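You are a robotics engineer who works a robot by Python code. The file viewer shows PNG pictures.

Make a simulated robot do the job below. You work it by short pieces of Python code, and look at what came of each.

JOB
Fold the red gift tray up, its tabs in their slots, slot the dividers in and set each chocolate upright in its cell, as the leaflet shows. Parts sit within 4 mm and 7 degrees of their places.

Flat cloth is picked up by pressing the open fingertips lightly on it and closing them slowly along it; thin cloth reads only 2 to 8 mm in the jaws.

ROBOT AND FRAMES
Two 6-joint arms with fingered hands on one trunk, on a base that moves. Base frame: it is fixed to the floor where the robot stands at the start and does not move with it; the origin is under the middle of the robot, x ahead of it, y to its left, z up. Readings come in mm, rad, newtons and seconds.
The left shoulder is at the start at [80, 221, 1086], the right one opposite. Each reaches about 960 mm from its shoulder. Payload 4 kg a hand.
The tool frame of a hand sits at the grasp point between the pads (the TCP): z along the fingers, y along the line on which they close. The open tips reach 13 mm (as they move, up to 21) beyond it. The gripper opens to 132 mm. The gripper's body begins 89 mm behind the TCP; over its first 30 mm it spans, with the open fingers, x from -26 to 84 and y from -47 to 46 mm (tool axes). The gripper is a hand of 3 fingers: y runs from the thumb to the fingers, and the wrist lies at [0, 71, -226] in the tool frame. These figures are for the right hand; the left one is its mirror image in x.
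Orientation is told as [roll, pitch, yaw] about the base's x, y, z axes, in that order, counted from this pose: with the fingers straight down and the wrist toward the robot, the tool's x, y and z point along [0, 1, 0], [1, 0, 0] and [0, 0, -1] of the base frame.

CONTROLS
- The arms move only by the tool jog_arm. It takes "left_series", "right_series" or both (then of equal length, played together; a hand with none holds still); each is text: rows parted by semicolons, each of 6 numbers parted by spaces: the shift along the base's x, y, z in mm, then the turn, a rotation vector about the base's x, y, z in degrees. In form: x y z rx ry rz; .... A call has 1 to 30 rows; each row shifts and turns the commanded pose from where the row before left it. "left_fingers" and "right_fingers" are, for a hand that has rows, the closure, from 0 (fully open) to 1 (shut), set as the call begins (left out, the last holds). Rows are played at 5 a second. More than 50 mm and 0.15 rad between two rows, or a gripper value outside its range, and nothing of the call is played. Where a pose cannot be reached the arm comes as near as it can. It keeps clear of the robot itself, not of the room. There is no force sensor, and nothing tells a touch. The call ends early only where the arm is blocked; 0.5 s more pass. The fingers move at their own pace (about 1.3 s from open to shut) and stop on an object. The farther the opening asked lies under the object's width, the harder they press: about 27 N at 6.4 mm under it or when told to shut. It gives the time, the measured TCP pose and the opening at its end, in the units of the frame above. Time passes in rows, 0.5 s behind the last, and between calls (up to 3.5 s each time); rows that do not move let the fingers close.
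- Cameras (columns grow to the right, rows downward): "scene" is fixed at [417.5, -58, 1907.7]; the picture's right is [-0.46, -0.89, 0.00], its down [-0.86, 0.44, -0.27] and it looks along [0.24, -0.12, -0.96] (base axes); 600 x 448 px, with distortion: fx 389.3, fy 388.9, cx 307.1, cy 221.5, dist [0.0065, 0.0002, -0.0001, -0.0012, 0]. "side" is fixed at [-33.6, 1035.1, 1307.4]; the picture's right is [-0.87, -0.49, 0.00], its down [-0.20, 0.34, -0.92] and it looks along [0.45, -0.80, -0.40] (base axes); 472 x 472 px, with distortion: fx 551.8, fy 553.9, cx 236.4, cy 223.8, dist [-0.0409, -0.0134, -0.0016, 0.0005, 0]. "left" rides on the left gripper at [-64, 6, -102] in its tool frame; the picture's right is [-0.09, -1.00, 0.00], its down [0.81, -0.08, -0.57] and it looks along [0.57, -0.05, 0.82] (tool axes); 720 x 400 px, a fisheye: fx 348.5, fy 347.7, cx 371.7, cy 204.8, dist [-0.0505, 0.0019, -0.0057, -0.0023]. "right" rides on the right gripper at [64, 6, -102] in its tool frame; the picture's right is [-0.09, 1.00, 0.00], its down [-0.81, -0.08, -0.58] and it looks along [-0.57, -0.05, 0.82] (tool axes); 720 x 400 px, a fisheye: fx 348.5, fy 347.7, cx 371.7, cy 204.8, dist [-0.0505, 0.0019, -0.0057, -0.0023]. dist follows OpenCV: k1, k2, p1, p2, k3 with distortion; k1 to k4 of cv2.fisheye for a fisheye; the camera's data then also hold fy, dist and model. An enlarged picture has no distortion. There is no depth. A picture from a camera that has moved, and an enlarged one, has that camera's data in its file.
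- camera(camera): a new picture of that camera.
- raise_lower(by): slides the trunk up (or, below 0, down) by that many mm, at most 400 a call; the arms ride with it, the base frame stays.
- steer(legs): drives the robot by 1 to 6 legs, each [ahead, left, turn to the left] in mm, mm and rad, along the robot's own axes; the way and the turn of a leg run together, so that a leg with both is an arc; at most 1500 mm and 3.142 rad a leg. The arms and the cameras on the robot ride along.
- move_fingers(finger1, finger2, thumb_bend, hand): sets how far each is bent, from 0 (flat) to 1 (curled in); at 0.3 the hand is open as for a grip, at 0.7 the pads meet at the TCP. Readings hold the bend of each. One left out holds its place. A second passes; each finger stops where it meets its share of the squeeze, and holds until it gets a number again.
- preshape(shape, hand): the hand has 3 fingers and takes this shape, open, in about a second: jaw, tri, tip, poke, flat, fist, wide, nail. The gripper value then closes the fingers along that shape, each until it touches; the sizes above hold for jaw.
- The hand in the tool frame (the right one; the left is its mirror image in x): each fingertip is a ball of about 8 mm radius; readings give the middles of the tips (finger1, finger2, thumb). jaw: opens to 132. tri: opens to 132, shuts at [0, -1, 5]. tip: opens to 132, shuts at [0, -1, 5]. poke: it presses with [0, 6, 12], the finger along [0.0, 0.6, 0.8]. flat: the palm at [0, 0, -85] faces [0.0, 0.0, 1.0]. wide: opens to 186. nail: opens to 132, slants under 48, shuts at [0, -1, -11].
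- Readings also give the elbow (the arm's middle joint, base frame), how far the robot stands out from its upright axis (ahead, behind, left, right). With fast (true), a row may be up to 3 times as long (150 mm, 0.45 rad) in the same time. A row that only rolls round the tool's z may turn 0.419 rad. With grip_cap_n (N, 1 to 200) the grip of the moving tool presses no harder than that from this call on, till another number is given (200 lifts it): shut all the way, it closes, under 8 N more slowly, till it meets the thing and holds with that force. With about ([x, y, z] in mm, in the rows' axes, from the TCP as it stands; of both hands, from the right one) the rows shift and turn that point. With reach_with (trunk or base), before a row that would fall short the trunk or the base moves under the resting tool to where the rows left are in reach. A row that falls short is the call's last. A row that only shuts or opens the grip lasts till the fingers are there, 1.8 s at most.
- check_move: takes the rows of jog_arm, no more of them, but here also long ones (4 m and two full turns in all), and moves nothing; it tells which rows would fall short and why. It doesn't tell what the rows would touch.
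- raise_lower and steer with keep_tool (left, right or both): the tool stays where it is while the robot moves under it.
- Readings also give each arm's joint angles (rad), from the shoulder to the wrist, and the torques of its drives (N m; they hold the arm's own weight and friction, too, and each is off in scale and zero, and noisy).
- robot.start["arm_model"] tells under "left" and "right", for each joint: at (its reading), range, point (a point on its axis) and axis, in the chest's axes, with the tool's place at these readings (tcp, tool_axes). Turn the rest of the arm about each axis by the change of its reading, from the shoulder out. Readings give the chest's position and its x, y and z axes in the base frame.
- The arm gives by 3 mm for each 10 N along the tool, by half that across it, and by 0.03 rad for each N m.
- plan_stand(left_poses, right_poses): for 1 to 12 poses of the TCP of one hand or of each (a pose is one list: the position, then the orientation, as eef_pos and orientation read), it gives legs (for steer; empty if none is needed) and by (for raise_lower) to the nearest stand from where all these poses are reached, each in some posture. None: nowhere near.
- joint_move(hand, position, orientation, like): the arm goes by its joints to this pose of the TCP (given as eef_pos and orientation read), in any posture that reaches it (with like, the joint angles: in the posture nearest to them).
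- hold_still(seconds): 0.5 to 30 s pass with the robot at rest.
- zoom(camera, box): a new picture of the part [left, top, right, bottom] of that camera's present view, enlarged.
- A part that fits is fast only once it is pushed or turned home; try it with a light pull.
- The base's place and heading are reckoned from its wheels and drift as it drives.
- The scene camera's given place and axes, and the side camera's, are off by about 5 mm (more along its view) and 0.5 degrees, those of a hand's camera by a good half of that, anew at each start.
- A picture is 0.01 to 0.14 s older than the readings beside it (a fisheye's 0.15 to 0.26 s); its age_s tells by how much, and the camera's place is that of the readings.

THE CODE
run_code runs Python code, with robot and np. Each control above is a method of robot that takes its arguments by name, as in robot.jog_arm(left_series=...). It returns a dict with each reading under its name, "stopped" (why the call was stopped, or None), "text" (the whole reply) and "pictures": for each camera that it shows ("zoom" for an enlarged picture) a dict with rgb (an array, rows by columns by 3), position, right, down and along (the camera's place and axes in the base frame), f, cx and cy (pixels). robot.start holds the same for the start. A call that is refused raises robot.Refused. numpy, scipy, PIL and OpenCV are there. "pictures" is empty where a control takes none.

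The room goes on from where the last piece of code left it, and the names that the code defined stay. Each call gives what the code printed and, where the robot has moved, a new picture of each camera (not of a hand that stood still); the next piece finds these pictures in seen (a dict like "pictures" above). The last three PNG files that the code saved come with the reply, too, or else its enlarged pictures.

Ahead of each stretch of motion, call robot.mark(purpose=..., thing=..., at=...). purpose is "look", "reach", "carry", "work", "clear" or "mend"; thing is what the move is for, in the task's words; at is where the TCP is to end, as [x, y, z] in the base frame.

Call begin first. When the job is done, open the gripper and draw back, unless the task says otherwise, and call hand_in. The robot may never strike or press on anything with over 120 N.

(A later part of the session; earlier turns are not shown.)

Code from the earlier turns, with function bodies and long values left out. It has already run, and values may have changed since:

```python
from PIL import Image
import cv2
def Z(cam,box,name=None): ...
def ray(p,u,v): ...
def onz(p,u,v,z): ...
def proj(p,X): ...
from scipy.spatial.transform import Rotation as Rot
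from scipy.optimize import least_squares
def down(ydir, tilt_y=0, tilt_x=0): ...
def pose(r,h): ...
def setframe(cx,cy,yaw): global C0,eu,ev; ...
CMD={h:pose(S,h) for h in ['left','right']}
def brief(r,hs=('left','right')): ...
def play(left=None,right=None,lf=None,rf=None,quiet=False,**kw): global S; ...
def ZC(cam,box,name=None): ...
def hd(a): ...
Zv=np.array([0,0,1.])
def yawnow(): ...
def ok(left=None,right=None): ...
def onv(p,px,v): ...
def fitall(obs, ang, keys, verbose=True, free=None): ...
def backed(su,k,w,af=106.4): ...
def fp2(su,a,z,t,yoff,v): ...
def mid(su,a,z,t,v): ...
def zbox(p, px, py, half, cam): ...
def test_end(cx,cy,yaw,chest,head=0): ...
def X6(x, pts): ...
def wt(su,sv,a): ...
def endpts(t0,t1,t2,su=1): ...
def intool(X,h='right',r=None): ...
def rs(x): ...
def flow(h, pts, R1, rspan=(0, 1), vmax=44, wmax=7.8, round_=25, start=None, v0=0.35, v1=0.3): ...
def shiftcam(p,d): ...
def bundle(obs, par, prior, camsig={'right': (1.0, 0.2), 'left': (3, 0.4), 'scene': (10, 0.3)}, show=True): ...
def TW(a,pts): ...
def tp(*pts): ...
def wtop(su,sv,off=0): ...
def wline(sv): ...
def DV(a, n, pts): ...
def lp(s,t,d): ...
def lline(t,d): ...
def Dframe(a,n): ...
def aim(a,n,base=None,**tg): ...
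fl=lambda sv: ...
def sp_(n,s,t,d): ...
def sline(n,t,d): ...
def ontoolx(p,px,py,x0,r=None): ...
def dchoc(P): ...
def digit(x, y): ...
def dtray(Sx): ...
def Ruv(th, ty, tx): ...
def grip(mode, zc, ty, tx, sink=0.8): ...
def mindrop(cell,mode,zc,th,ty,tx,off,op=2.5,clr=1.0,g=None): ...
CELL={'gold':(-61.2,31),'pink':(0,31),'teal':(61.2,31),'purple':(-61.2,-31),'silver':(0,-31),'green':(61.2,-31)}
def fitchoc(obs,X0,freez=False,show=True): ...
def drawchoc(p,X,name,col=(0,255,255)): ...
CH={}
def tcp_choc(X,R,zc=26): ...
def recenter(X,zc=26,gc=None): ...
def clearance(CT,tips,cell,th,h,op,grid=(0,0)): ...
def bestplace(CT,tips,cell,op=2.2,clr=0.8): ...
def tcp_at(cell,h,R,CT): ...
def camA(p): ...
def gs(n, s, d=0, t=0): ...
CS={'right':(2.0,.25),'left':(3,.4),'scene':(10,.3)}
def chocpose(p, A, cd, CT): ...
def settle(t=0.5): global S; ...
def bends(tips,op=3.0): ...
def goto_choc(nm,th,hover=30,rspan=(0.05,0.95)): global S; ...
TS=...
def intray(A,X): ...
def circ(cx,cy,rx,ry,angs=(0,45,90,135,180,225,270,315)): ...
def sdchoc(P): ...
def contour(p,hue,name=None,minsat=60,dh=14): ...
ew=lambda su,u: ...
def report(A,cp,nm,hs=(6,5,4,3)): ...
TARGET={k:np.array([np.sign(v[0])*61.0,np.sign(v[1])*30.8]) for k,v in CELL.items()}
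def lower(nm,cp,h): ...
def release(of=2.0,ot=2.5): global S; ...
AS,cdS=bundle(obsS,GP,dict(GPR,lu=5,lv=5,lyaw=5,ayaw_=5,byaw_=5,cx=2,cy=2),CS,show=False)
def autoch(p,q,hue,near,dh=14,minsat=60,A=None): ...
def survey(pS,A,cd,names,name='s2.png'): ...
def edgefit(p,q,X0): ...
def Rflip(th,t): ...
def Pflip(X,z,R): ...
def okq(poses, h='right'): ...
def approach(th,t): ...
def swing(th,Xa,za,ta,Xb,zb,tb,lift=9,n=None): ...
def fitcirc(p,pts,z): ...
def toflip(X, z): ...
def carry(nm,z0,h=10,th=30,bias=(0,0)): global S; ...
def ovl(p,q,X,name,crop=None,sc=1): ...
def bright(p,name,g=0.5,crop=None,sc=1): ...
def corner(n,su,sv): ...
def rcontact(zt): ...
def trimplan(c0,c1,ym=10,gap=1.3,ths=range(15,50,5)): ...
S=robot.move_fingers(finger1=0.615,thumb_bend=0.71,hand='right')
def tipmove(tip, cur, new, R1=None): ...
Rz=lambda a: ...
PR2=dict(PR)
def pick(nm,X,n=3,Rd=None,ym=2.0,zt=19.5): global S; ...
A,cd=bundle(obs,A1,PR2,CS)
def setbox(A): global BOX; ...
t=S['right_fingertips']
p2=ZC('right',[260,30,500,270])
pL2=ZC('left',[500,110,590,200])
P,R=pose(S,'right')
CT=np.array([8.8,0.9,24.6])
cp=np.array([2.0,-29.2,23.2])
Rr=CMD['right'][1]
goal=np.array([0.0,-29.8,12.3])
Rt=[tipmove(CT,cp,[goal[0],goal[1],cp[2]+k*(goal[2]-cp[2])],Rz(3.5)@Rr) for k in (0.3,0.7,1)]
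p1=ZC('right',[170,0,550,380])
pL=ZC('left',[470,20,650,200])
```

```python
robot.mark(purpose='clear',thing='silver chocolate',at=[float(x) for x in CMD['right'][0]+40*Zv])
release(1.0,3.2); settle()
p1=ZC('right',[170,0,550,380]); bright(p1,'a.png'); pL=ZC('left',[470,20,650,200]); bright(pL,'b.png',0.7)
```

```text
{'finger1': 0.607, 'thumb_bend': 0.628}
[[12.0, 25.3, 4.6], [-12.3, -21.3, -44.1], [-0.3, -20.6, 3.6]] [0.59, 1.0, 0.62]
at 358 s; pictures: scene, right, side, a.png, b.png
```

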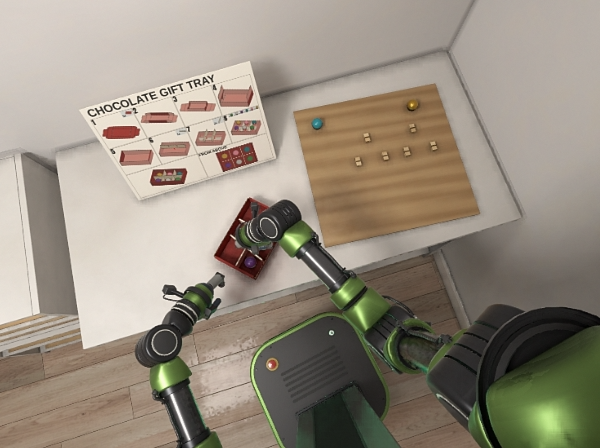

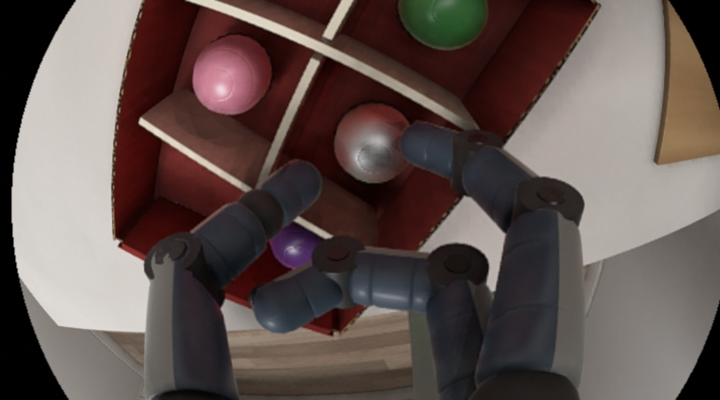

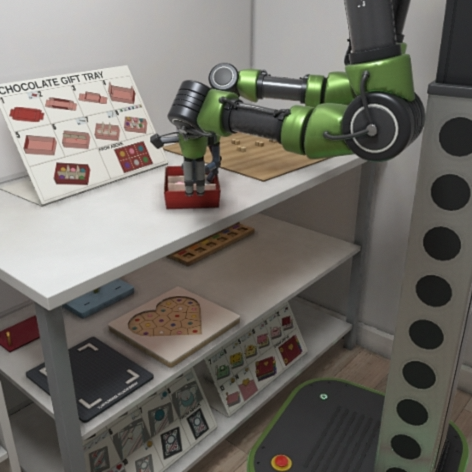

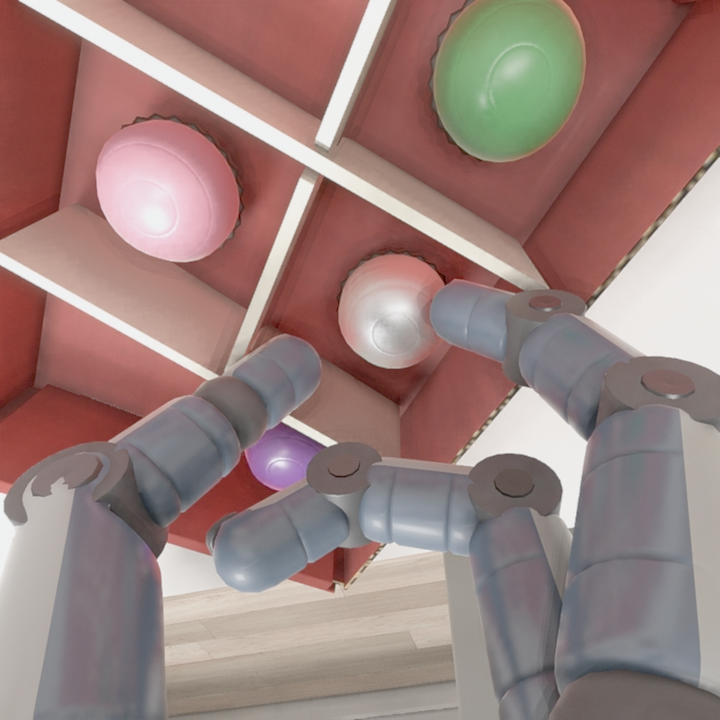

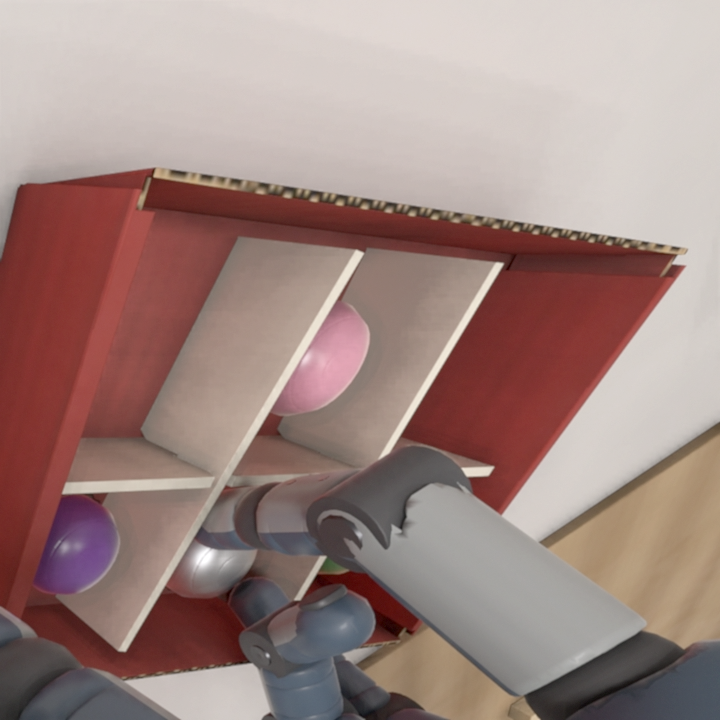

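```python
A1=dict(A); A1.update(cx=A['cx']-2.5,cy=A['cy']-1.8,byaw_=-5,lv=0)
obs=[('right',p1,[(gs('a',-1,1,-1.5),519,241),(gs('a',[10,50],0,0),35,0),(gs('a',[10,50],0,0),500,268),(gs('b',1,1,-1.5),77,204),(gs('b',-1,1,-1.5),399,404),(gs('b',[10,50],0,0),0,258),(gs('b',[10,50],0,0),330,441),(lp(31.9,0,0),323,147),(lp(28.7,0,0),311,172),(lp(-28.7,0,0),232,368),(fl(1),83,40),(fl(1),35,385),(fl(-1),690,5),(fl(-1),524,245),(wline(-1),720,155),(wline(-1),455,458)])]
A,cd=bundle(obs,A1,PR2,CS)
q=shiftcam(p1,cd['right'])
X=fitchoc([(q,[(337,305),(392,249),(355,262),(430,260),(392,369),(352,350),(430,353)])],TW(A,[[0,-31,0]])[0]); cp=intray(A,X); print(cp.round(1))
for nm,L in (('pink',[(96,185),(160,115),(243,205),(180,262)]),('green',[(430,70),(586,60),(497,162)])):
    print(nm,intray(A,fitchoc([(q,L)],TW(A,[[*CELL[nm],0]])[0],show=False)).round(1))
t=S['right_fingertips']; th0=chocpose(p1,A,cd,np.array(t[2])); f0=chocpose(p1,A,cd,np.array(t[0])); print(th0.round(1),f0.round(1))
```

```text
{'cx': '696.8±1.5', 'cy': '-25.9±1.5', 'yaw': '35.0±0.3', 'F': '84.9±1.5', 'N': '83.4±0.7', 'lu': '-1.4±1.3', 'lv': '-0.4±0.3', 'lh': '35.4±0.2', 'lyaw': '-0.1±0.4', 'lpitch': '0.0±0.1', 'llean': '-0.0±0.1', 'hl': '88.5±0.2', 'H': '36.0±0.2', 'hs': '57.8±0.2', 'ayaw_': '0.0±0.5', 'byaw_': '-8.5±0.6'}
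right [ 0.1 -0.2 -0.6  0.2 -0.1  0. ] res mm [-0.8 -0.7 -0.2 -0.2  0.   0.   0.2  0.1 -0.3 -0.5 -0.3  1.8  1.  -0.4 -1.1  2.6  0.2 -0.  -0.7  0.5  0.5 -0.7]
choc [668.2 -44.6 822.7] res [-0.1 -0.1  0.9  1.2  0.5  0.4  0.3]
[ -1.1 -34.1   0. ]
pink [ 0.5 29.5  0. ]
green [ 59.3 -29.3   0. ]
[-20.  -13.1  30.7] [ 15.6 -45.   30. ]
at 358 s; pictures: none, as the robot has not moved
```

```python
Pr,Rr=CMD['right']
Rt=[(Pr+6*Zv,Rr),(Pr+20*Zv,Rr),(Pr+42*Zv,Rr),(Pr+58*Zv,Rr)]; ok(right=Rt)
robot.mark(purpose='clear',thing='silver chocolate',at=[float(x) for x in Rt[-1][0]])
play(right=Rt,quiet=True)
robot.mark(purpose='reach',thing='teal chocolate',at=[float(x) for x in CH['teal']+25*Zv])
before={h:pose(S,h) for h in ('left','right')}
S=robot.raise_lower(by=-130,keep_tool='both'); print(S['text'])
```

```text
clock: 361.7
left_eef_pos: [596.6, 110.8, 908.4]
left_orientation: [0.003, 0.314, 2.177]
left_grip_width: 28.3
left_shape: wide
left_bend: [0.62, 0.62, 0.61]
left_fingertips: [[-11.9, 21.0, 5.0], [12.1, 21.3, 5.1], [0.1, -22.3, 3.9]]
left_joint angles: [-0.012, -0.326, 0.0, 2.356, 0.778, -1.358, 2.306]
left_joint torques: [0.1, 4.09, -0.36, 7.23, 0.39, 0.48, -0.11]
left_elbow: [193.0, 229.9, 983.3]
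right_eef_pos: [667.5, -36.6, 917.6]
right_orientation: [-0.008, 0.001, -1.937]
right_grip_width: 33.3
right_shape: fingers
right_bend: [0.6, 1.0, 0.62]
right_fingertips: [[11.3, 24.5, 4.6], [-12.3, -21.3, -44.1], [-0.3, -21.9, 4.2]]
right_joint angles: [-0.298, 0.115, 0.0, 2.051, 0.545, -1.679, 2.426]
right_joint torques: [0.15, 15.48, 1.29, 10.58, 0.37, 0.62, 0.13]
right_elbow: [351.0, -189.7, 983.2]
trunk travel left (down, up): [-602.0, 238.0]
robot x, y, heading: [195.6, 9.0, -0.009]
stands out: [558.0, 290.0, 294.0, 310.0]
chest position: [197.6, 9.0, 1351.2]
chest axes: [[1.0, -0.0094, -0.0015], [0.0094, 1.0, -0.0002], [0.0015, 0.0002, 1.0]]
at 362 s; pictures: scene, right, side
```

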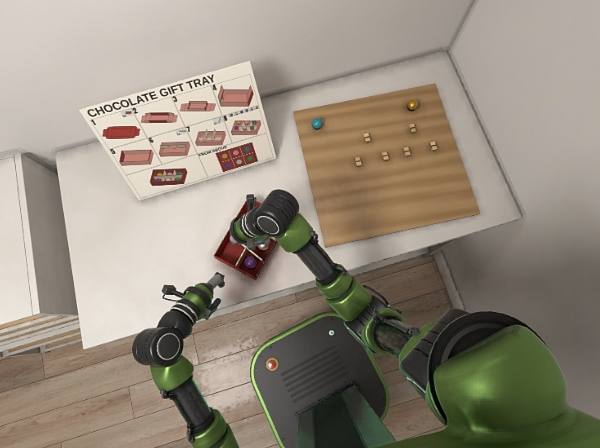

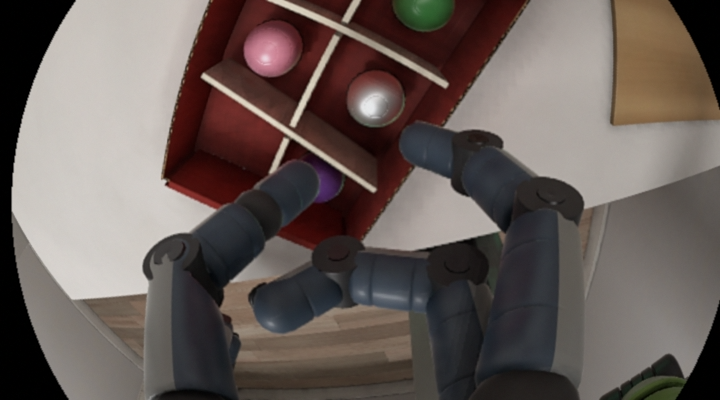

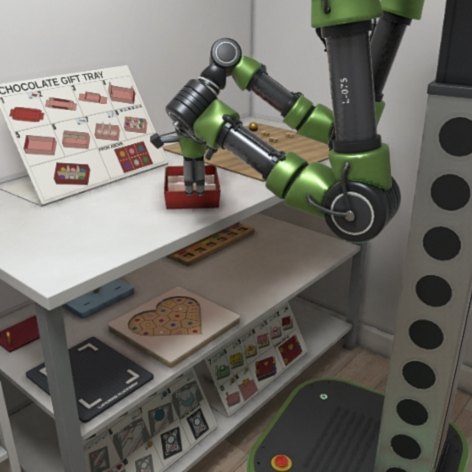

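```python
brief(S,['right'])
ps=Z('scene',[230,40,370,180],'a.png'); print(ps['rgb'].shape)
pf=robot.camera(camera='scene')['pictures']['scene']
for px in ((276,157),(140,199),(318,124),(294,111),(292,85)): print(px,(onz(pf,*px,821)).round(0))
```

```text
right uvz [ -7.8 -34.  917.6] err [-1.5  1.8 -0. ] rerr [0.2 0.4 0.2] w 33.3 tips [[11.3, 24.5, 4.6], [-12.3, -21.3, -44.1], [-0.3, -21.9, 4.2]] 
    tipsUVZ [[15.1, -48.2, 912.9], [-29.6, -23.0, 961.8], [-20.3, -16.0, 913.4]] tq [0.15, 15.48, 1.29, 10.58, 0.37, 0.62, 0.13]
t 361.7 stopped None [] chest [197.6, 9.0, 1351.2]
(447, 600, 3)
(276, 157) [ 907. -205.  821.]
(140, 199) [970. 209. 821.]
(318, 124) [ 948. -370.  821.]
(294, 111) [1022. -324.  821.]
(292, 85) [1109. -361.  821.]
at 362 s; pictures: a.png
```

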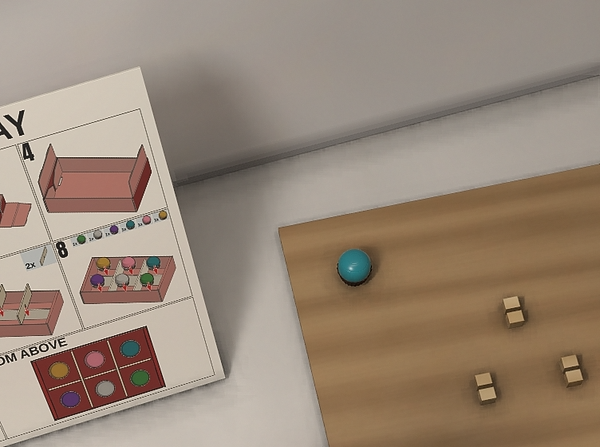

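```python
Pr,Rr=CMD['right']; Rd=down(-hd(30)); Pa=tcp_choc(CH['teal'],Rd,25.5)+30*Zv
Rt=flow('right',[np.array([812,-268,908.]),Pa+[-20,14,10],Pa],Rd,(0.05,0.9),round_=60)
ok(right=Rt); ok(right=Rt+[(Pa-30*Zv,Rd)]); print(len(Rt))
robot.mark(purpose='reach',thing='teal chocolate',at=[float(x) for x in Pa-30*Zv])
play(right=Rt,quiet=True)
S=robot.move_fingers(finger1=0.58,thumb_bend=0.59,hand='right'); brief(S,['right'])
p1=ZC('right',[260,30,460,230],'r1.png')
```

```text
12
right uvz [396.2  -2.9 884.9] err [-1.2  1.6 -1.6] rerr [0.6 0.1 0.5] w 42.4 tips [[11.4, 28.2, 5.4], [-12.3, -21.3, -44.1], [-0.8, -26.7, 4.7]] 
    tipsUVZ [[405.1, -31.9, 879.3], [386.1, 19.2, 929.2], [397.6, 23.8, 880.3]] tq [0.48, 30.06, 1.07, 12.1, 0.57, 0.53, 0.1]
t 365.7 stopped None [] chest [198.7, 8.1, 1350.9]
at 366 s; pictures: scene, right, side, r1.png
```

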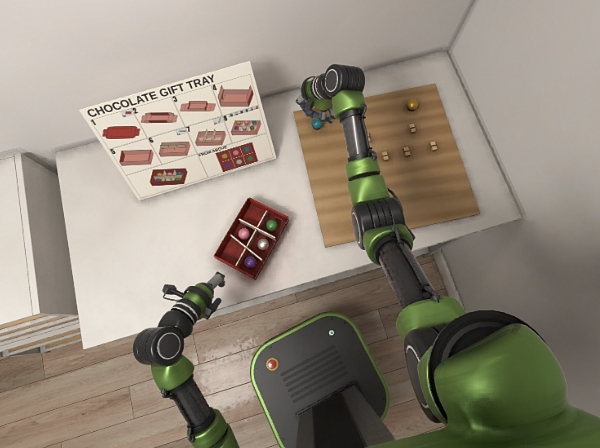

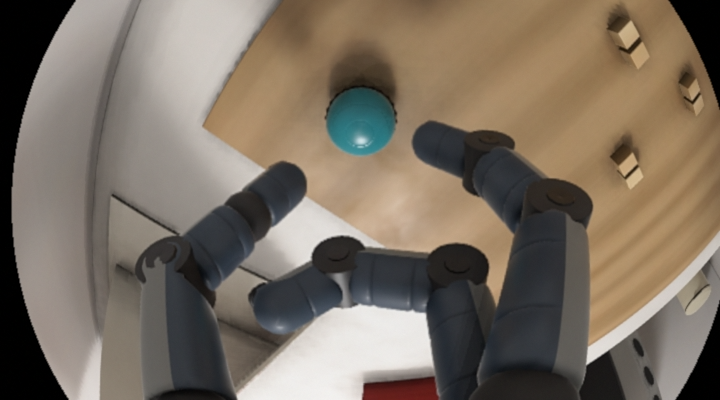

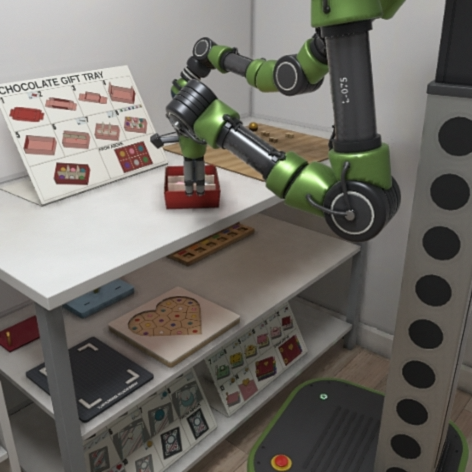

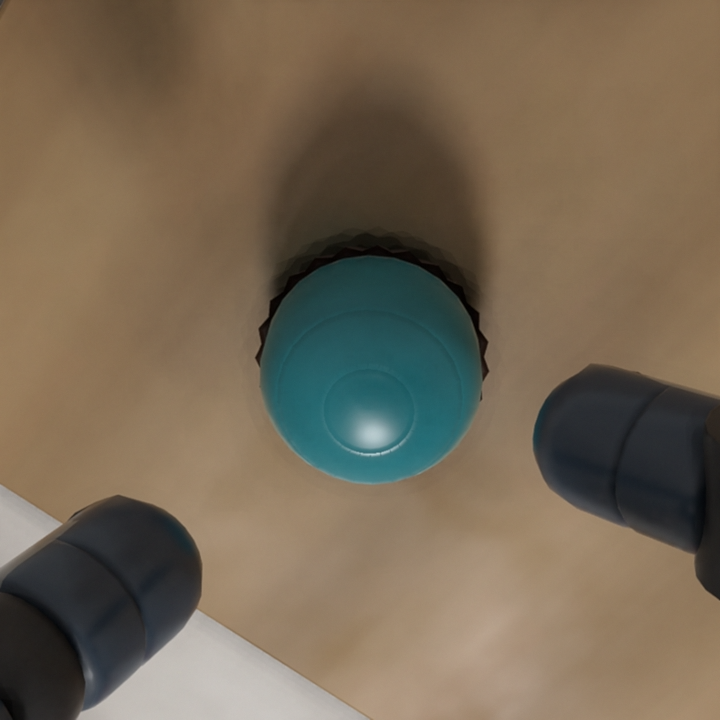

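```python
X=fitchoc([(p1,[(373,246),(303,266),(443,270),(256,355),(489,372),(372,484),(287,448),(457,449)])],CH['teal']); CH['teal']=X; print(intool(X).round(1))
P,R=pose(S,'right'); im=p1['rgb'].copy(); im=(255*(im/255.)**0.5).astype(np.uint8)
for t_ in S['right_fingertips']:
    c=P+R@np.array(t_); d=c-p1['position']; d/=np.linalg.norm(d); e1=np.cross(d,Zv); e1/=np.linalg.norm(e1); e2=np.cross(d,e1)
    a=np.linspace(0,2*np.pi,60); cv2.polylines(im,[proj(p1,c+8*(np.cos(a)[:,None]*e1+np.sin(a)[:,None]*e2)).round().astype(np.int32)],True,(0,255,0),1)
Image.fromarray(im).save('a.png')
print(len(TS))
pS=Z('scene',[205,190,300,285],'b.png')
```

```text
choc [ 930.6 -353.7  826.4] res [0.1 0.7 0.6 0.5 0.5 0.3 0.7 0.7]
[[ 7.3 -0.3 58.4]]
10
at 366 s; pictures: a.png, b.png
```

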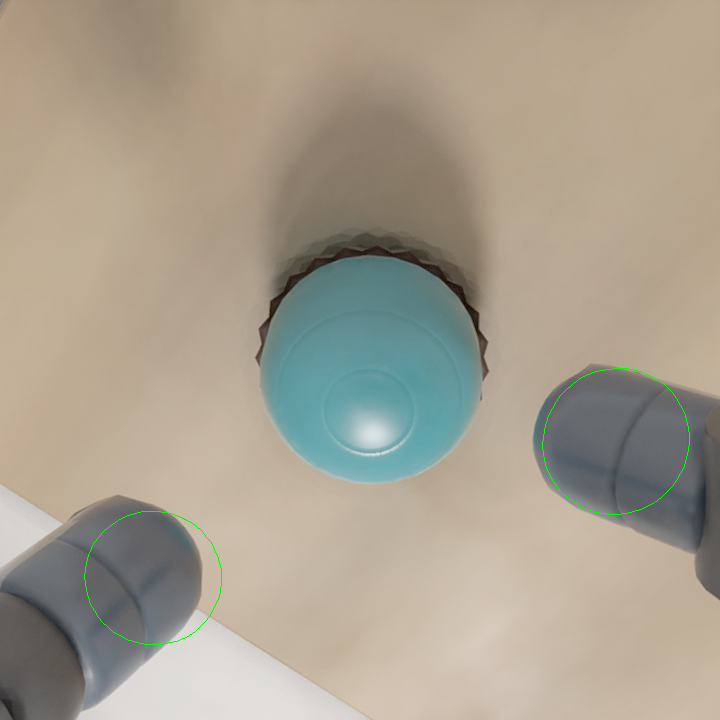

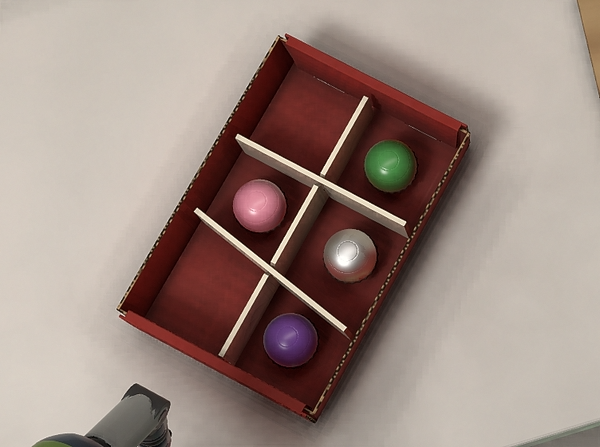

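```python
REF=np.zeros((894,1200,3),np.uint8); REF[40:870,200:960]=np.array(Image.open('s2.png'))[:,:,:3]
print([(x,y) for _,x,y in TS],AS,cdS)
def retray(pS,show=True):
    im=cv2.resize(pS['rgb'],None,fx=2,fy=2,interpolation=cv2.INTER_CUBIC); q=shiftcam(pS,cdS['scene']); rs_=[]
    cs=[(TW(AS,[[su*94,sv*55,42]])[0],(su*94,sv*55,42)) for su in(-1,1) for sv in(-1,1)]
    for Xw,loc in cs:
        x,y=(2*proj(q,Xw)[0]).round().astype(int); r=26; s=45
        T_=REF[y-r:y+r,x-r:x+r]; W=np.pad(im,((60,60),(60,60),(0,0)),mode='edge')[y+60-r-s:y+60+r+s,x+60-r-s:x+60+r+s]
        m=cv2.matchTemplate(W,T_,cv2.TM_CCOEFF_NORMED); j,i=np.unravel_index(m.argmax(),m.shape)
        sub=lambda a,b,c:0.5*(a-c)/(a-2*b+c)
        dx=i-s+sub(*m[j,i-1:i+2]); dy=j-s+sub(*m[j-1:j+2,i])
        if show: print(loc,round(dx/2,1),round(dy/2,1),round(m.max(),2))
        if m.max()>0.8: rs_.append((loc,proj(q,Xw)[0]+[dx/2,dy/2]))
    def f(x):
        a=dict(AS); a.update(cx=x[0],cy=x[1],yaw=x[2]); return np.concatenate([proj(q,TW(a,[l]))[0]-p for l,p in rs_])
    s=least_squares(f,[AS['cx'],AS['cy'],AS['yaw']]); a=dict(AS); a.update(cx=s.x[0],cy=s.x[1],yaw=s.x[2])
    print('tray',s.x.round(2),'moved',(s.x-[AS['cx'],AS['cy'],AS['yaw']]).round(2),'res px',s.fun.round(1)); return a
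AN=retray(pS); survey(pS,AN,cdS,['purple','green','pink','silver'],'s3.png')
```

```text
[(276, 37.5), (463, 130), (309, 413), (115.5, 309), (282, 34), (114, 316), (313, 77.5), (340, 92), (404, 124), (431, 137)] {'cx': np.float64(698.2869843339158), 'cy': np.float64(-25.12076823849982), 'yaw': np.float64(35.3531344223793), 'F': np.float64(86.06244008847156), 'N': np.float64(85.35955849168481), 'lu': np.float64(-0.4435842880383389), 'lv': np.float64(0.9729653536525908), 'lh': np.float64(35.58957816317874), 'lyaw': np.float64(-0.43338693231040987), 'lpitch': np.float64(-0.0011147741728823072), 'llean': np.float64(-1.5989040199787556e-20), 'hl': np.float64(88.41639005078346), 'H': np.float64(35.6), 'hs': np.float64(58.04260468570429), 'ayaw_': np.float64(0.45063414023972925), 'byaw_': np.float64(0.7238621407210858)} {'scene': array([-7.66,  3.05,  7.92,  0.23,  0.13,  0.01])}
(-94, -55, 42) 4.2 1.8 0.95
(-94, 55, 42) 4.7 0.9 0.99
(94, -55, 42) 5.4 2.3 0.98
(94, 55, 42) 5.7 1.4 0.99
tray [696.06 -27.32  35.08] moved [-2.23 -2.2  -0.27] res px [ 0.  -0.  -0.1  0.   0.  -0.1  0.   0.1]
purple [-61.3 -26.5] off [-0.3  4.3] res 0.14 dr 0.4
green [ 59.4 -27.6] off [-1.6  3.2] res 0.18 dr 0.4
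pink [ 1.2 30.5] off [ 1.2 -0.3] res 0.11 dr 0.39
silver [ -0.2 -33.1] off [-0.2 -2.3] res 0.12 dr 0.37
at 366 s; pictures: s3.png
```

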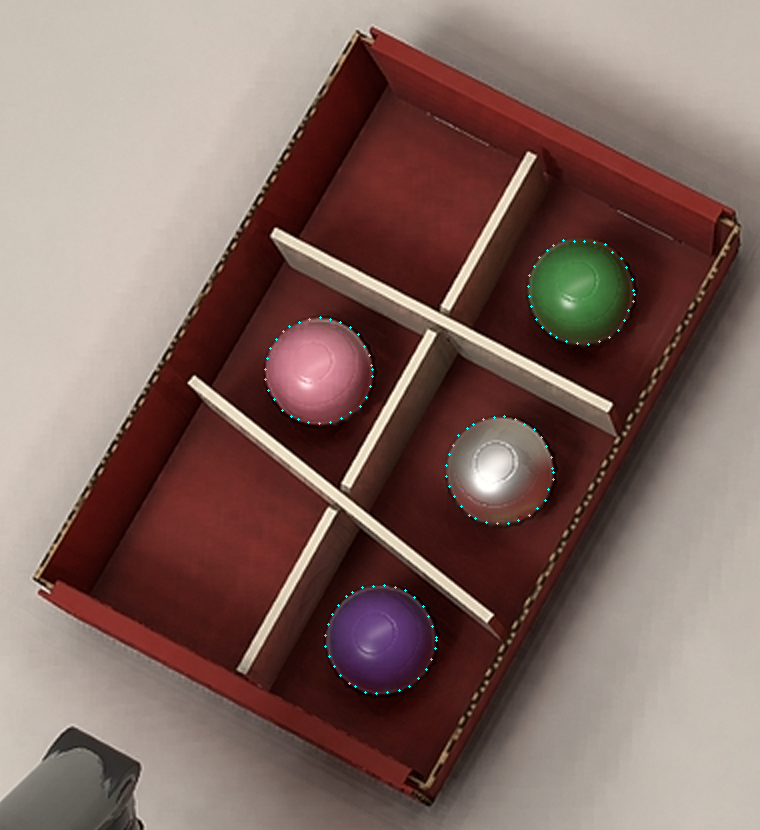

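```python
P,R=pose(S,'right')
z0=pick('teal',X+R@np.array([1.2,0,0]),n=4,zt=20.0)
p1=ZC('right',[260,30,500,270],'a.png')
```

```text
down [[11.4, 28.2, 5.4], [-12.3, -21.3, -44.1], [-0.8, -26.7, 4.7]] [[ 7.3  2.4 25.9]]
closed [[11.9, 25.6, 9.3], [-12.3, -21.3, -44.1], [-0.4, -16.0, 3.6]] [0.58, 1.0, 0.66] base at z_tool 26.800000000000068 xy [[ 6.3  3.3 26.7]]
at 368 s; pictures: scene, right, side, a.png
```

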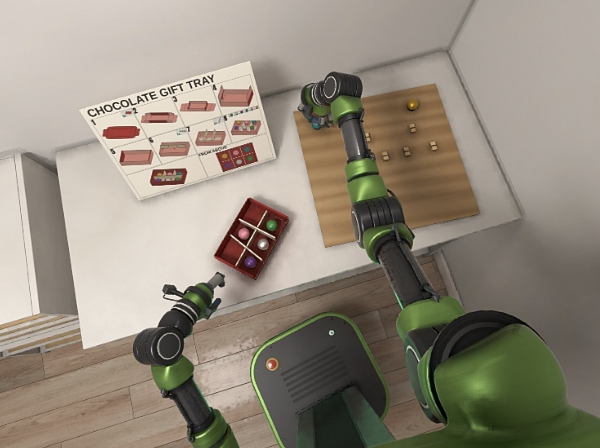

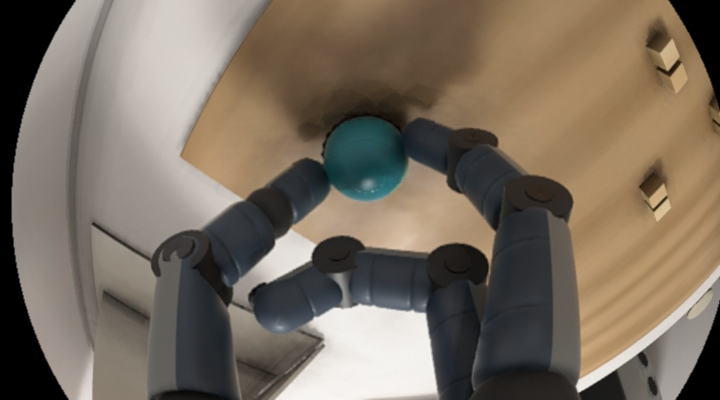

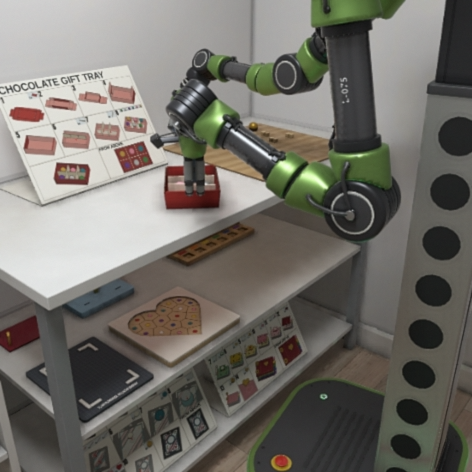

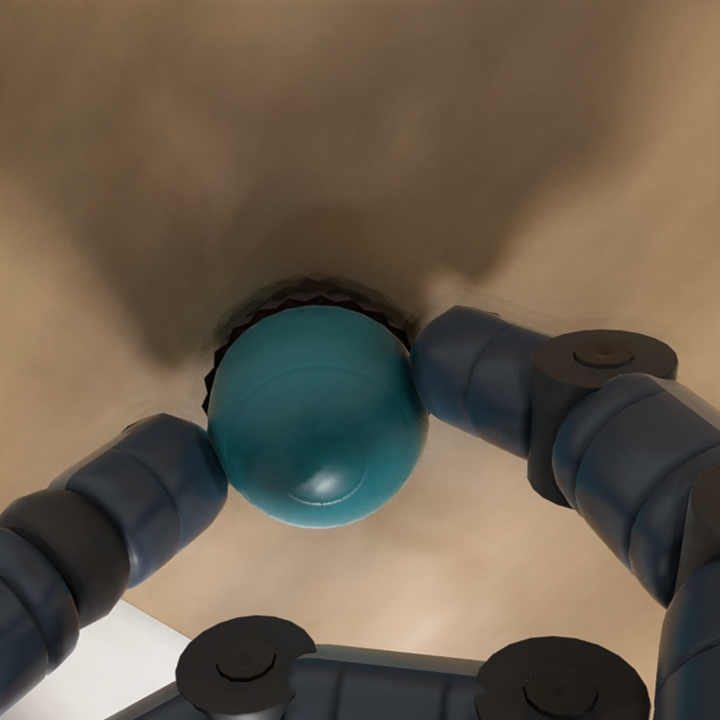

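```python
setframe(696.8,-25.9,35.05)
def carry(nm,CT,h=23,th=33,bias=(0,0),via=[]):
    global S
    Pr,Rr=CMD['right']; Rp=down(-hd(yawnow()+th)); cell=TARGET[nm]+bias
    Pt=tcp_at(cell,h,Rp,CT)
    up=[(Pr+0.5*Zv,Rr),(Pr+3*Zv,Rr),(Pr+9*Zv,Rr)]
    Rt=flow('right',[Pr+55*Zv]+via+[Pt+(56-h)*Zv,Pt+12*Zv],Rp,(0.05,0.85),round_=14 if not via else 20,vmax=40,v1=0.35,start=up[-1])+[(Pt+4*Zv,Rp),(Pt,Rp)]
    ok(right=up+Rt); print(len(Rt))
    robot.mark(purpose='carry',thing=nm+' chocolate',at=[float(x) for x in Pt])
    play(right=up,quiet=True)
    t=S['right_fingertips']; dist=np.linalg.norm(np.array(t[0])-t[2]); print('lifted',t,round(dist,1))
    if dist<42: raise RuntimeError('pinch not on the band')
    play(right=Rt,quiet=True); settle(); brief(S,['right'])
CT=np.array([5.3,3.0,26.8])
carry('teal',CT,h=22,th=33,bias=np.array([1.0,-1.5]),via=[np.array([850,-295,908.]),np.array([800,-235,908.])])
p1=ZC('right',[170,0,550,380]); bright(p1,'a.png'); pL=ZC('left',[470,20,650,200]); bright(pL,'b.png',0.7)
```

```text
15
lifted [[12.5, 26.2, 8.8], [-12.3, -21.3, -44.1], [-0.4, -16.0, 3.6]] 44.4
right uvz [ 55.9  32.3 869.6] err [-0.1  3.3 -1.9] rerr [0.1 0.1 0.3] w 29.1 tips [[12.5, 26.2, 8.8], [-12.3, -21.3, -44.1], [-0.4, -16.0, 3.6]] 
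    tipsUVZ [[80.7, 17.2, 860.7], [34.0, 43.3, 913.7], [46.7, 45.4, 866.0]] tq [0.75, 18.78, 1.22, 11.82, 0.65, 0.54, 0.05]
t 373.6 stopped None [] chest [197.9, 8.3, 1351.9]
at 374 s; pictures: scene, right, side, a.png, b.png
```

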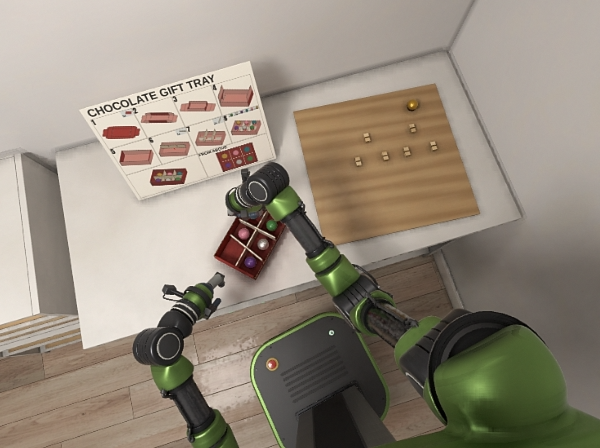

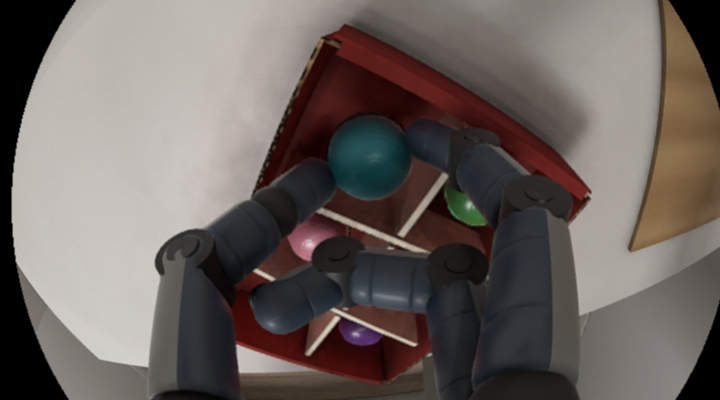

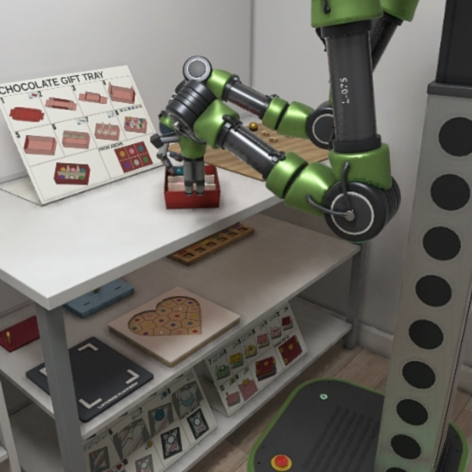

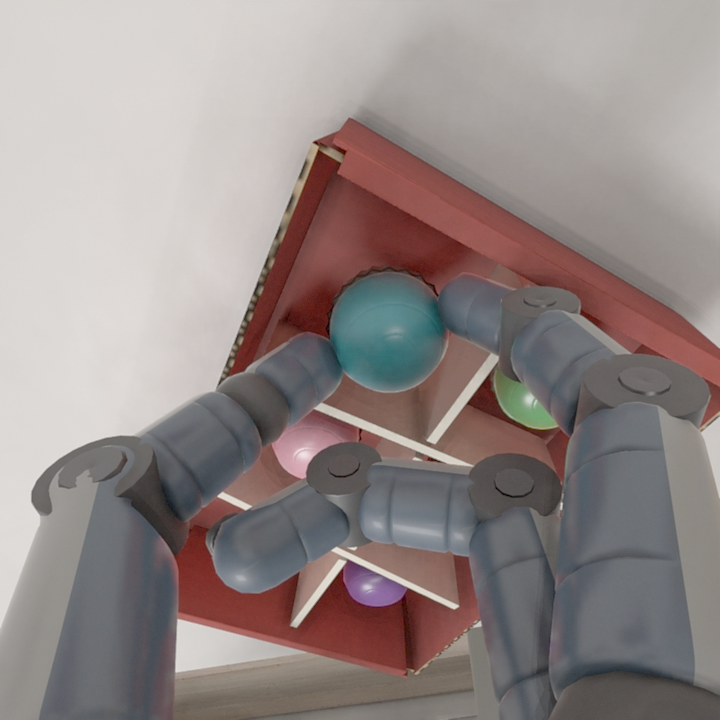

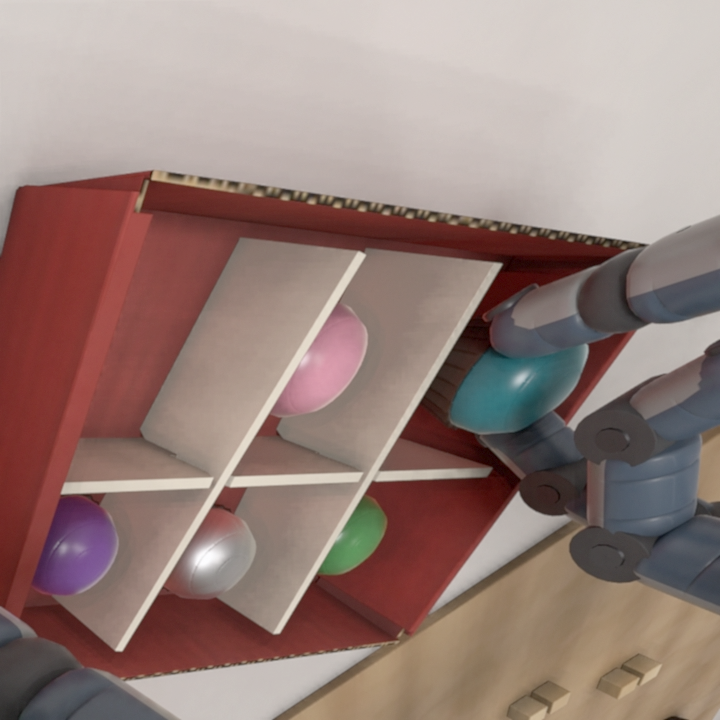

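```python
A1=dict(A)
obs=[('right',p1,[(gs('a',1,1,-1.5),287,318),(gs('a',[10,50],0,0),320,407),(gs('a',[10,50],0,0),465,465),(gs('b',-1),457,606),(gs('b',[10,50],0,0),218,495),(lp(31.9,0,0),432,441),(lp(-1,0,0),295,625),(lline(0,0),494,357),(wtop(1,1),316,144),(wline(1),222,385),(fl(1),268,330),(fl(1),328,185),(wtop(-1,-1),412,672)])]
A,cd=bundle(obs,A1,PR2,CS)
q=shiftcam(p1,cd['right'])
Xm=chocpose(p1,A,cd,CT); print('by CT',Xm.round(1))
X=fitchoc([(q,[(328,330),(388,267),(350,278),(425,278),(388,392),(448,335),(345,372),(432,373)])],TW(A,[Xm])[0]); cp=intray(A,X); print(cp.round(1))
Q=Rot.from_rotvec(cd['right'][3:],degrees=True).as_matrix(); print('in tool',intool(p1['position']+Q.T@(X-q['position'])).round(1))
print('silver in left view unaffected'); setbox(A); t=S['right_fingertips']
CTt=np.array([4.6,4.9,26.8])
for h in range(6,22,2): print(h,[np.round(clearance(CTt,t,(60.7,31.2),th,h,op),1).tolist() for th in (20,25,30) for op in (0,2.2)])
```

```text
{'cx': '696.8±1.4', 'cy': '-26.2±1.5', 'yaw': '34.7±0.3', 'F': '84.6±0.6', 'N': '85.5±1.5', 'lu': '-1.8±0.6', 'lv': '-0.8±0.6', 'lh': '35.4±0.2', 'lyaw': '0.5±0.4', 'lpitch': '0.0±0.0', 'llean': '-0.0±0.1', 'hl': '88.5±0.2', 'H': '36.0±0.2', 'hs': '57.7±0.2', 'ayaw_': '-1.2±0.7', 'byaw_': '-10.1±0.8'}
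right [-0.   0.3  1.  -0.1 -0.1  0. ] res mm [-1.6  0.2 -0.9  0.2  0.7 -0.7 -1.1 -0.8  1.7 -0.1 -0.1 -0.8  0.1  0.1  0.2  0.6 -0.1  0.5  0.4]
by CT [61.3 33.4 20.9]
choc [756.2 -58.4 843.6] res [ 0.4 -0.2  1.3  0.9  0.1  0.3  0.3  0.5]
[60.2 30.5 20.9]
in tool [[ 2.7  4.8 26.8]]
silver in left view unaffected
6 [[-4.1, -3.3], [-5.5, -4.8], [-2.9, -2.1], [-4.1, -3.7], [-2.4, -0.7], [-3.2, -2.3]]
8 [[-3.1, -2.1], [-4.4, -3.7], [-1.8, -0.9], [-3.0, -2.6], [-1.9, 0.4], [-2.5, -1.2]]
10 [[-2.0, -0.9], [-3.3, -2.6], [-0.6, 0.2], [-2.0, -1.4], [-1.2, 1.5], [-1.8, -0.1]]
12 [[-0.8, 0.3], [-2.3, -1.4], [0.4, 1.3], [-1.0, -0.3], [-0.5, 2.6], [-1.2, 1.0]]
14 [[0.2, 1.4], [-1.2, -0.2], [1.5, 2.5], [0.1, 0.8], [0.3, 3.7], [-0.6, 2.1]]
16 [[1.4, 2.6], [-0.1, 0.9], [2.7, 3.6], [1.1, 2.0], [1.0, 4.8], [0.1, 3.3]]
18 [[2.5, 3.8], [0.9, 2.1], [3.4, 4.8], [2.2, 3.1], [1.7, 5.9], [0.8, 4.4]]
20 [[3.6, 4.9], [2.0, 3.3], [4.0, 5.9], [3.3, 4.3], [2.3, 7.1], [1.5, 5.4]]
at 374 s; pictures: none, as the robot has not moved
```

```python
p2=ZC('right',[290,80,450,240]); q2=shiftcam(p2,cd['right'])
def maskfit(p,q,X0,mask,freez=False,name='a.png',skip=None):
    m=cv2.morphologyEx(mask.astype(np.uint8),cv2.MORPH_OPEN,np.ones((5,5),np.uint8))
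    c=proj(q,X0+[0,0,17])[0]; n,lab=cv2.connectedComponents(m); k=np.bincount(lab[lab>0]).argmax(); m=(lab==k).astype(np.uint8)
    ct=max(cv2.findContours(m,cv2.RETR_EXTERNAL,cv2.CHAIN_APPROX_NONE)[0],key=len); hull=cv2.convexHull(ct)[:,0].astype(float)
    pts=hull[np.linspace(0,len(hull)-1,min(36,len(hull))).astype(int)]; rays=[ray(q,*x) for x in pts]
    def rs(x):
        cc=np.array([x[0],x[1],x[2] if freez else X0[2]]); o_=[]
        for o,d in rays:
            t=((cc+[0,0,16]-o)@d)+np.linspace(-22,22,177); P_=o+t[:,None]*d-cc; o_.append(sdchoc(P_[P_[:,2]>13.5]).min())
        return np.array(o_)
    s=least_squares(rs,list(X0[:3 if freez else 2]),x_scale=1,jac='3-point',diff_step=2e-4,loss='cauchy',f_scale=.4)
    X=np.array([s.x[0],s.x[1],s.x[2] if freez else X0[2]]); print('res',s.fun.round(1))
    im=(255*(p['rgb']/255.)**0.5).astype(np.uint8)
    for x,y in pts: cv2.circle(im,(int(x),int(y)),2,(255,255,0),-1)
    Image.fromarray(im).save(name); return X
g=cv2.GaussianBlur(p2['rgb'],(0,0),1.5).astype(float)
mask=(g[...,1]>1.25*g[...,0])&(g[...,1]>0.86*g[...,2])&(g[...,1]<1.3*g[...,2])
for fz in (False,True):
    X=maskfit(p2,q2,TW(A,[cp])[0],mask,fz); print(intray(A,X).round(1),'in tool',intool(p2['position']+Q.T@(X-q2['position'])).round(1))
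```

```text
res [-1.8 -1.7 -1.7 -1.7  0.1  0.3  0.1  0.2  0.4 -0.5 -0.4 -0.4 -0.3 -0.2 -0.2 -0.3 -0.3 -0.3 -0.2 -0.3 -0.2  0.1  0.2  0.2  0.2  0.3  0.7 -0.1 -0.2 -0.3 -0.3
 -0.2 -0.2 -0.4 -2.  -1.9]
[61.  31.6 20.9] in tool [[ 4.   4.3 26.8]]
res [-0.5 -0.3 -0.3 -0.3  0.8  0.9  0.8  0.8  1.1  0.2  0.3  0.2  0.1  0.2  0.1 -0.1 -0.1 -0.2 -0.2 -0.2 -0.4 -0.1 -0.  -0.  -0.   0.   0.4 -0.1 -0.1 -0.2  0.2
  0.4  0.6  0.5 -0.8 -0.6]
[58.1 30.7 16.9] in tool [[ 1.1  3.5 30.9]]
at 374 s; pictures: a.png
```

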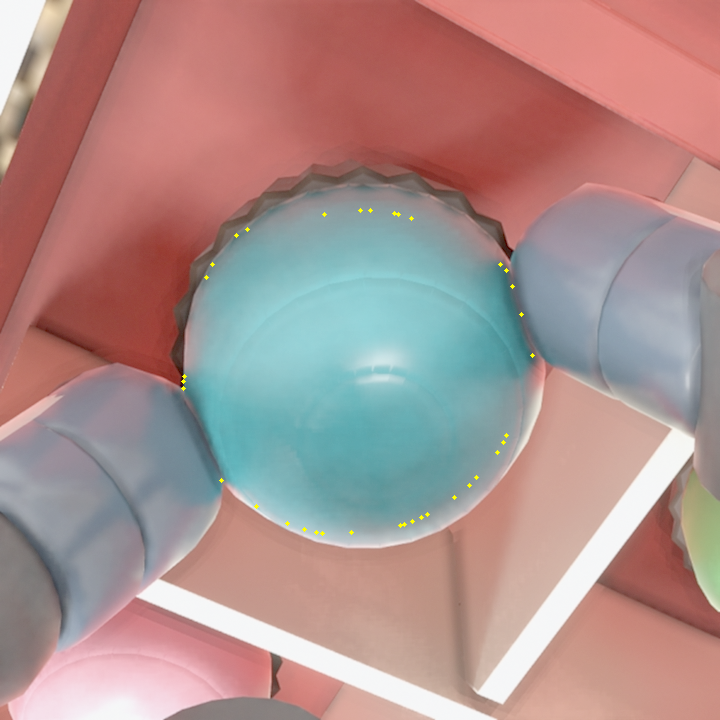

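```python
L=[(365,548),(450,528),(515,465),(545,385),(280,527),(360,166),(265,190),(200,255),(174,350),(455,192),(505,235)]
for fz in (False,True):
    X=fitchoc([(q2,L)],TW(A,[cp])[0],freez=fz); print(intray(A,X).round(1),'in tool',intool(p2['position']+Q.T@(X-q2['position'])).round(1))
print(chocpose(p1,A,cd,np.array(t[0])+[1,-1.5,0]).round(1),chocpose(p1,A,cd,np.array(t[2])+[1,-1.5,0]).round(1))
```

```text
choc [756.2 -58.6 843.6] res [ 0.3  0.6  0.4  0.6  0.4 -0.2  0.9  0.9  0.9  0.3  0.4]
[60.4 30.4 20.9] in tool [[ 2.8  5.  26.8]]
choc [758.  -59.3 847.5] res [-0.3  0.1  0.1  0.3 -0.3 -0.7  0.2  0.2  0.2 -0.1  0.1]
[62.  31.5 24.8] in tool [[ 4.8  5.  22.9]]
[80.2 19.9 38.9] [46.1 47.9 44.2]
at 374 s; pictures: none, as the robot has not moved
```

```python
CT=np.array([2.6,6.5,25.4]); cp=np.array([61.0,30.8,22.3]); Rr=CMD['right'][1]; goal=np.array([61.2,30.6,11.8])
Rt=[tipmove(CT,cp,[goal[0],goal[1],cp[2]+k*(goal[2]-cp[2])],Rz(a)@Rr) for k,a in ((0.2,-6),(0.65,-9),(1,-9))]; ok(right=Rt)
robot.mark(purpose='carry',thing='teal chocolate',at=[float(x) for x in Rt[-1][0]])
play(right=Rt,quiet=True); settle(); brief(S,['right'])
p1=ZC('right',[170,0,550,380]); bright(p1,'a.png'); pL=ZC('left',[470,20,650,200]); bright(pL,'b.png',0.7)
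```

```text
right uvz [ 55.9  30.6 860.1] err [-0.9  1.1 -0.9] rerr [0.  0.3 0.5] w 29.1 tips [[12.5, 26.2, 8.8], [-12.3, -21.3, -44.1], [-0.4, -16.0, 3.6]] 
    tipsUVZ [[78.1, 11.9, 851.3], [36.1, 45.1, 904.2], [48.9, 45.0, 856.5]] tq [0.41, 18.89, 1.07, 11.93, 0.52, 0.55, 0.07]
t 375.3 stopped None [] chest [197.9, 8.3, 1351.9]
at 375 s; pictures: scene, right, side, a.png, b.png
```

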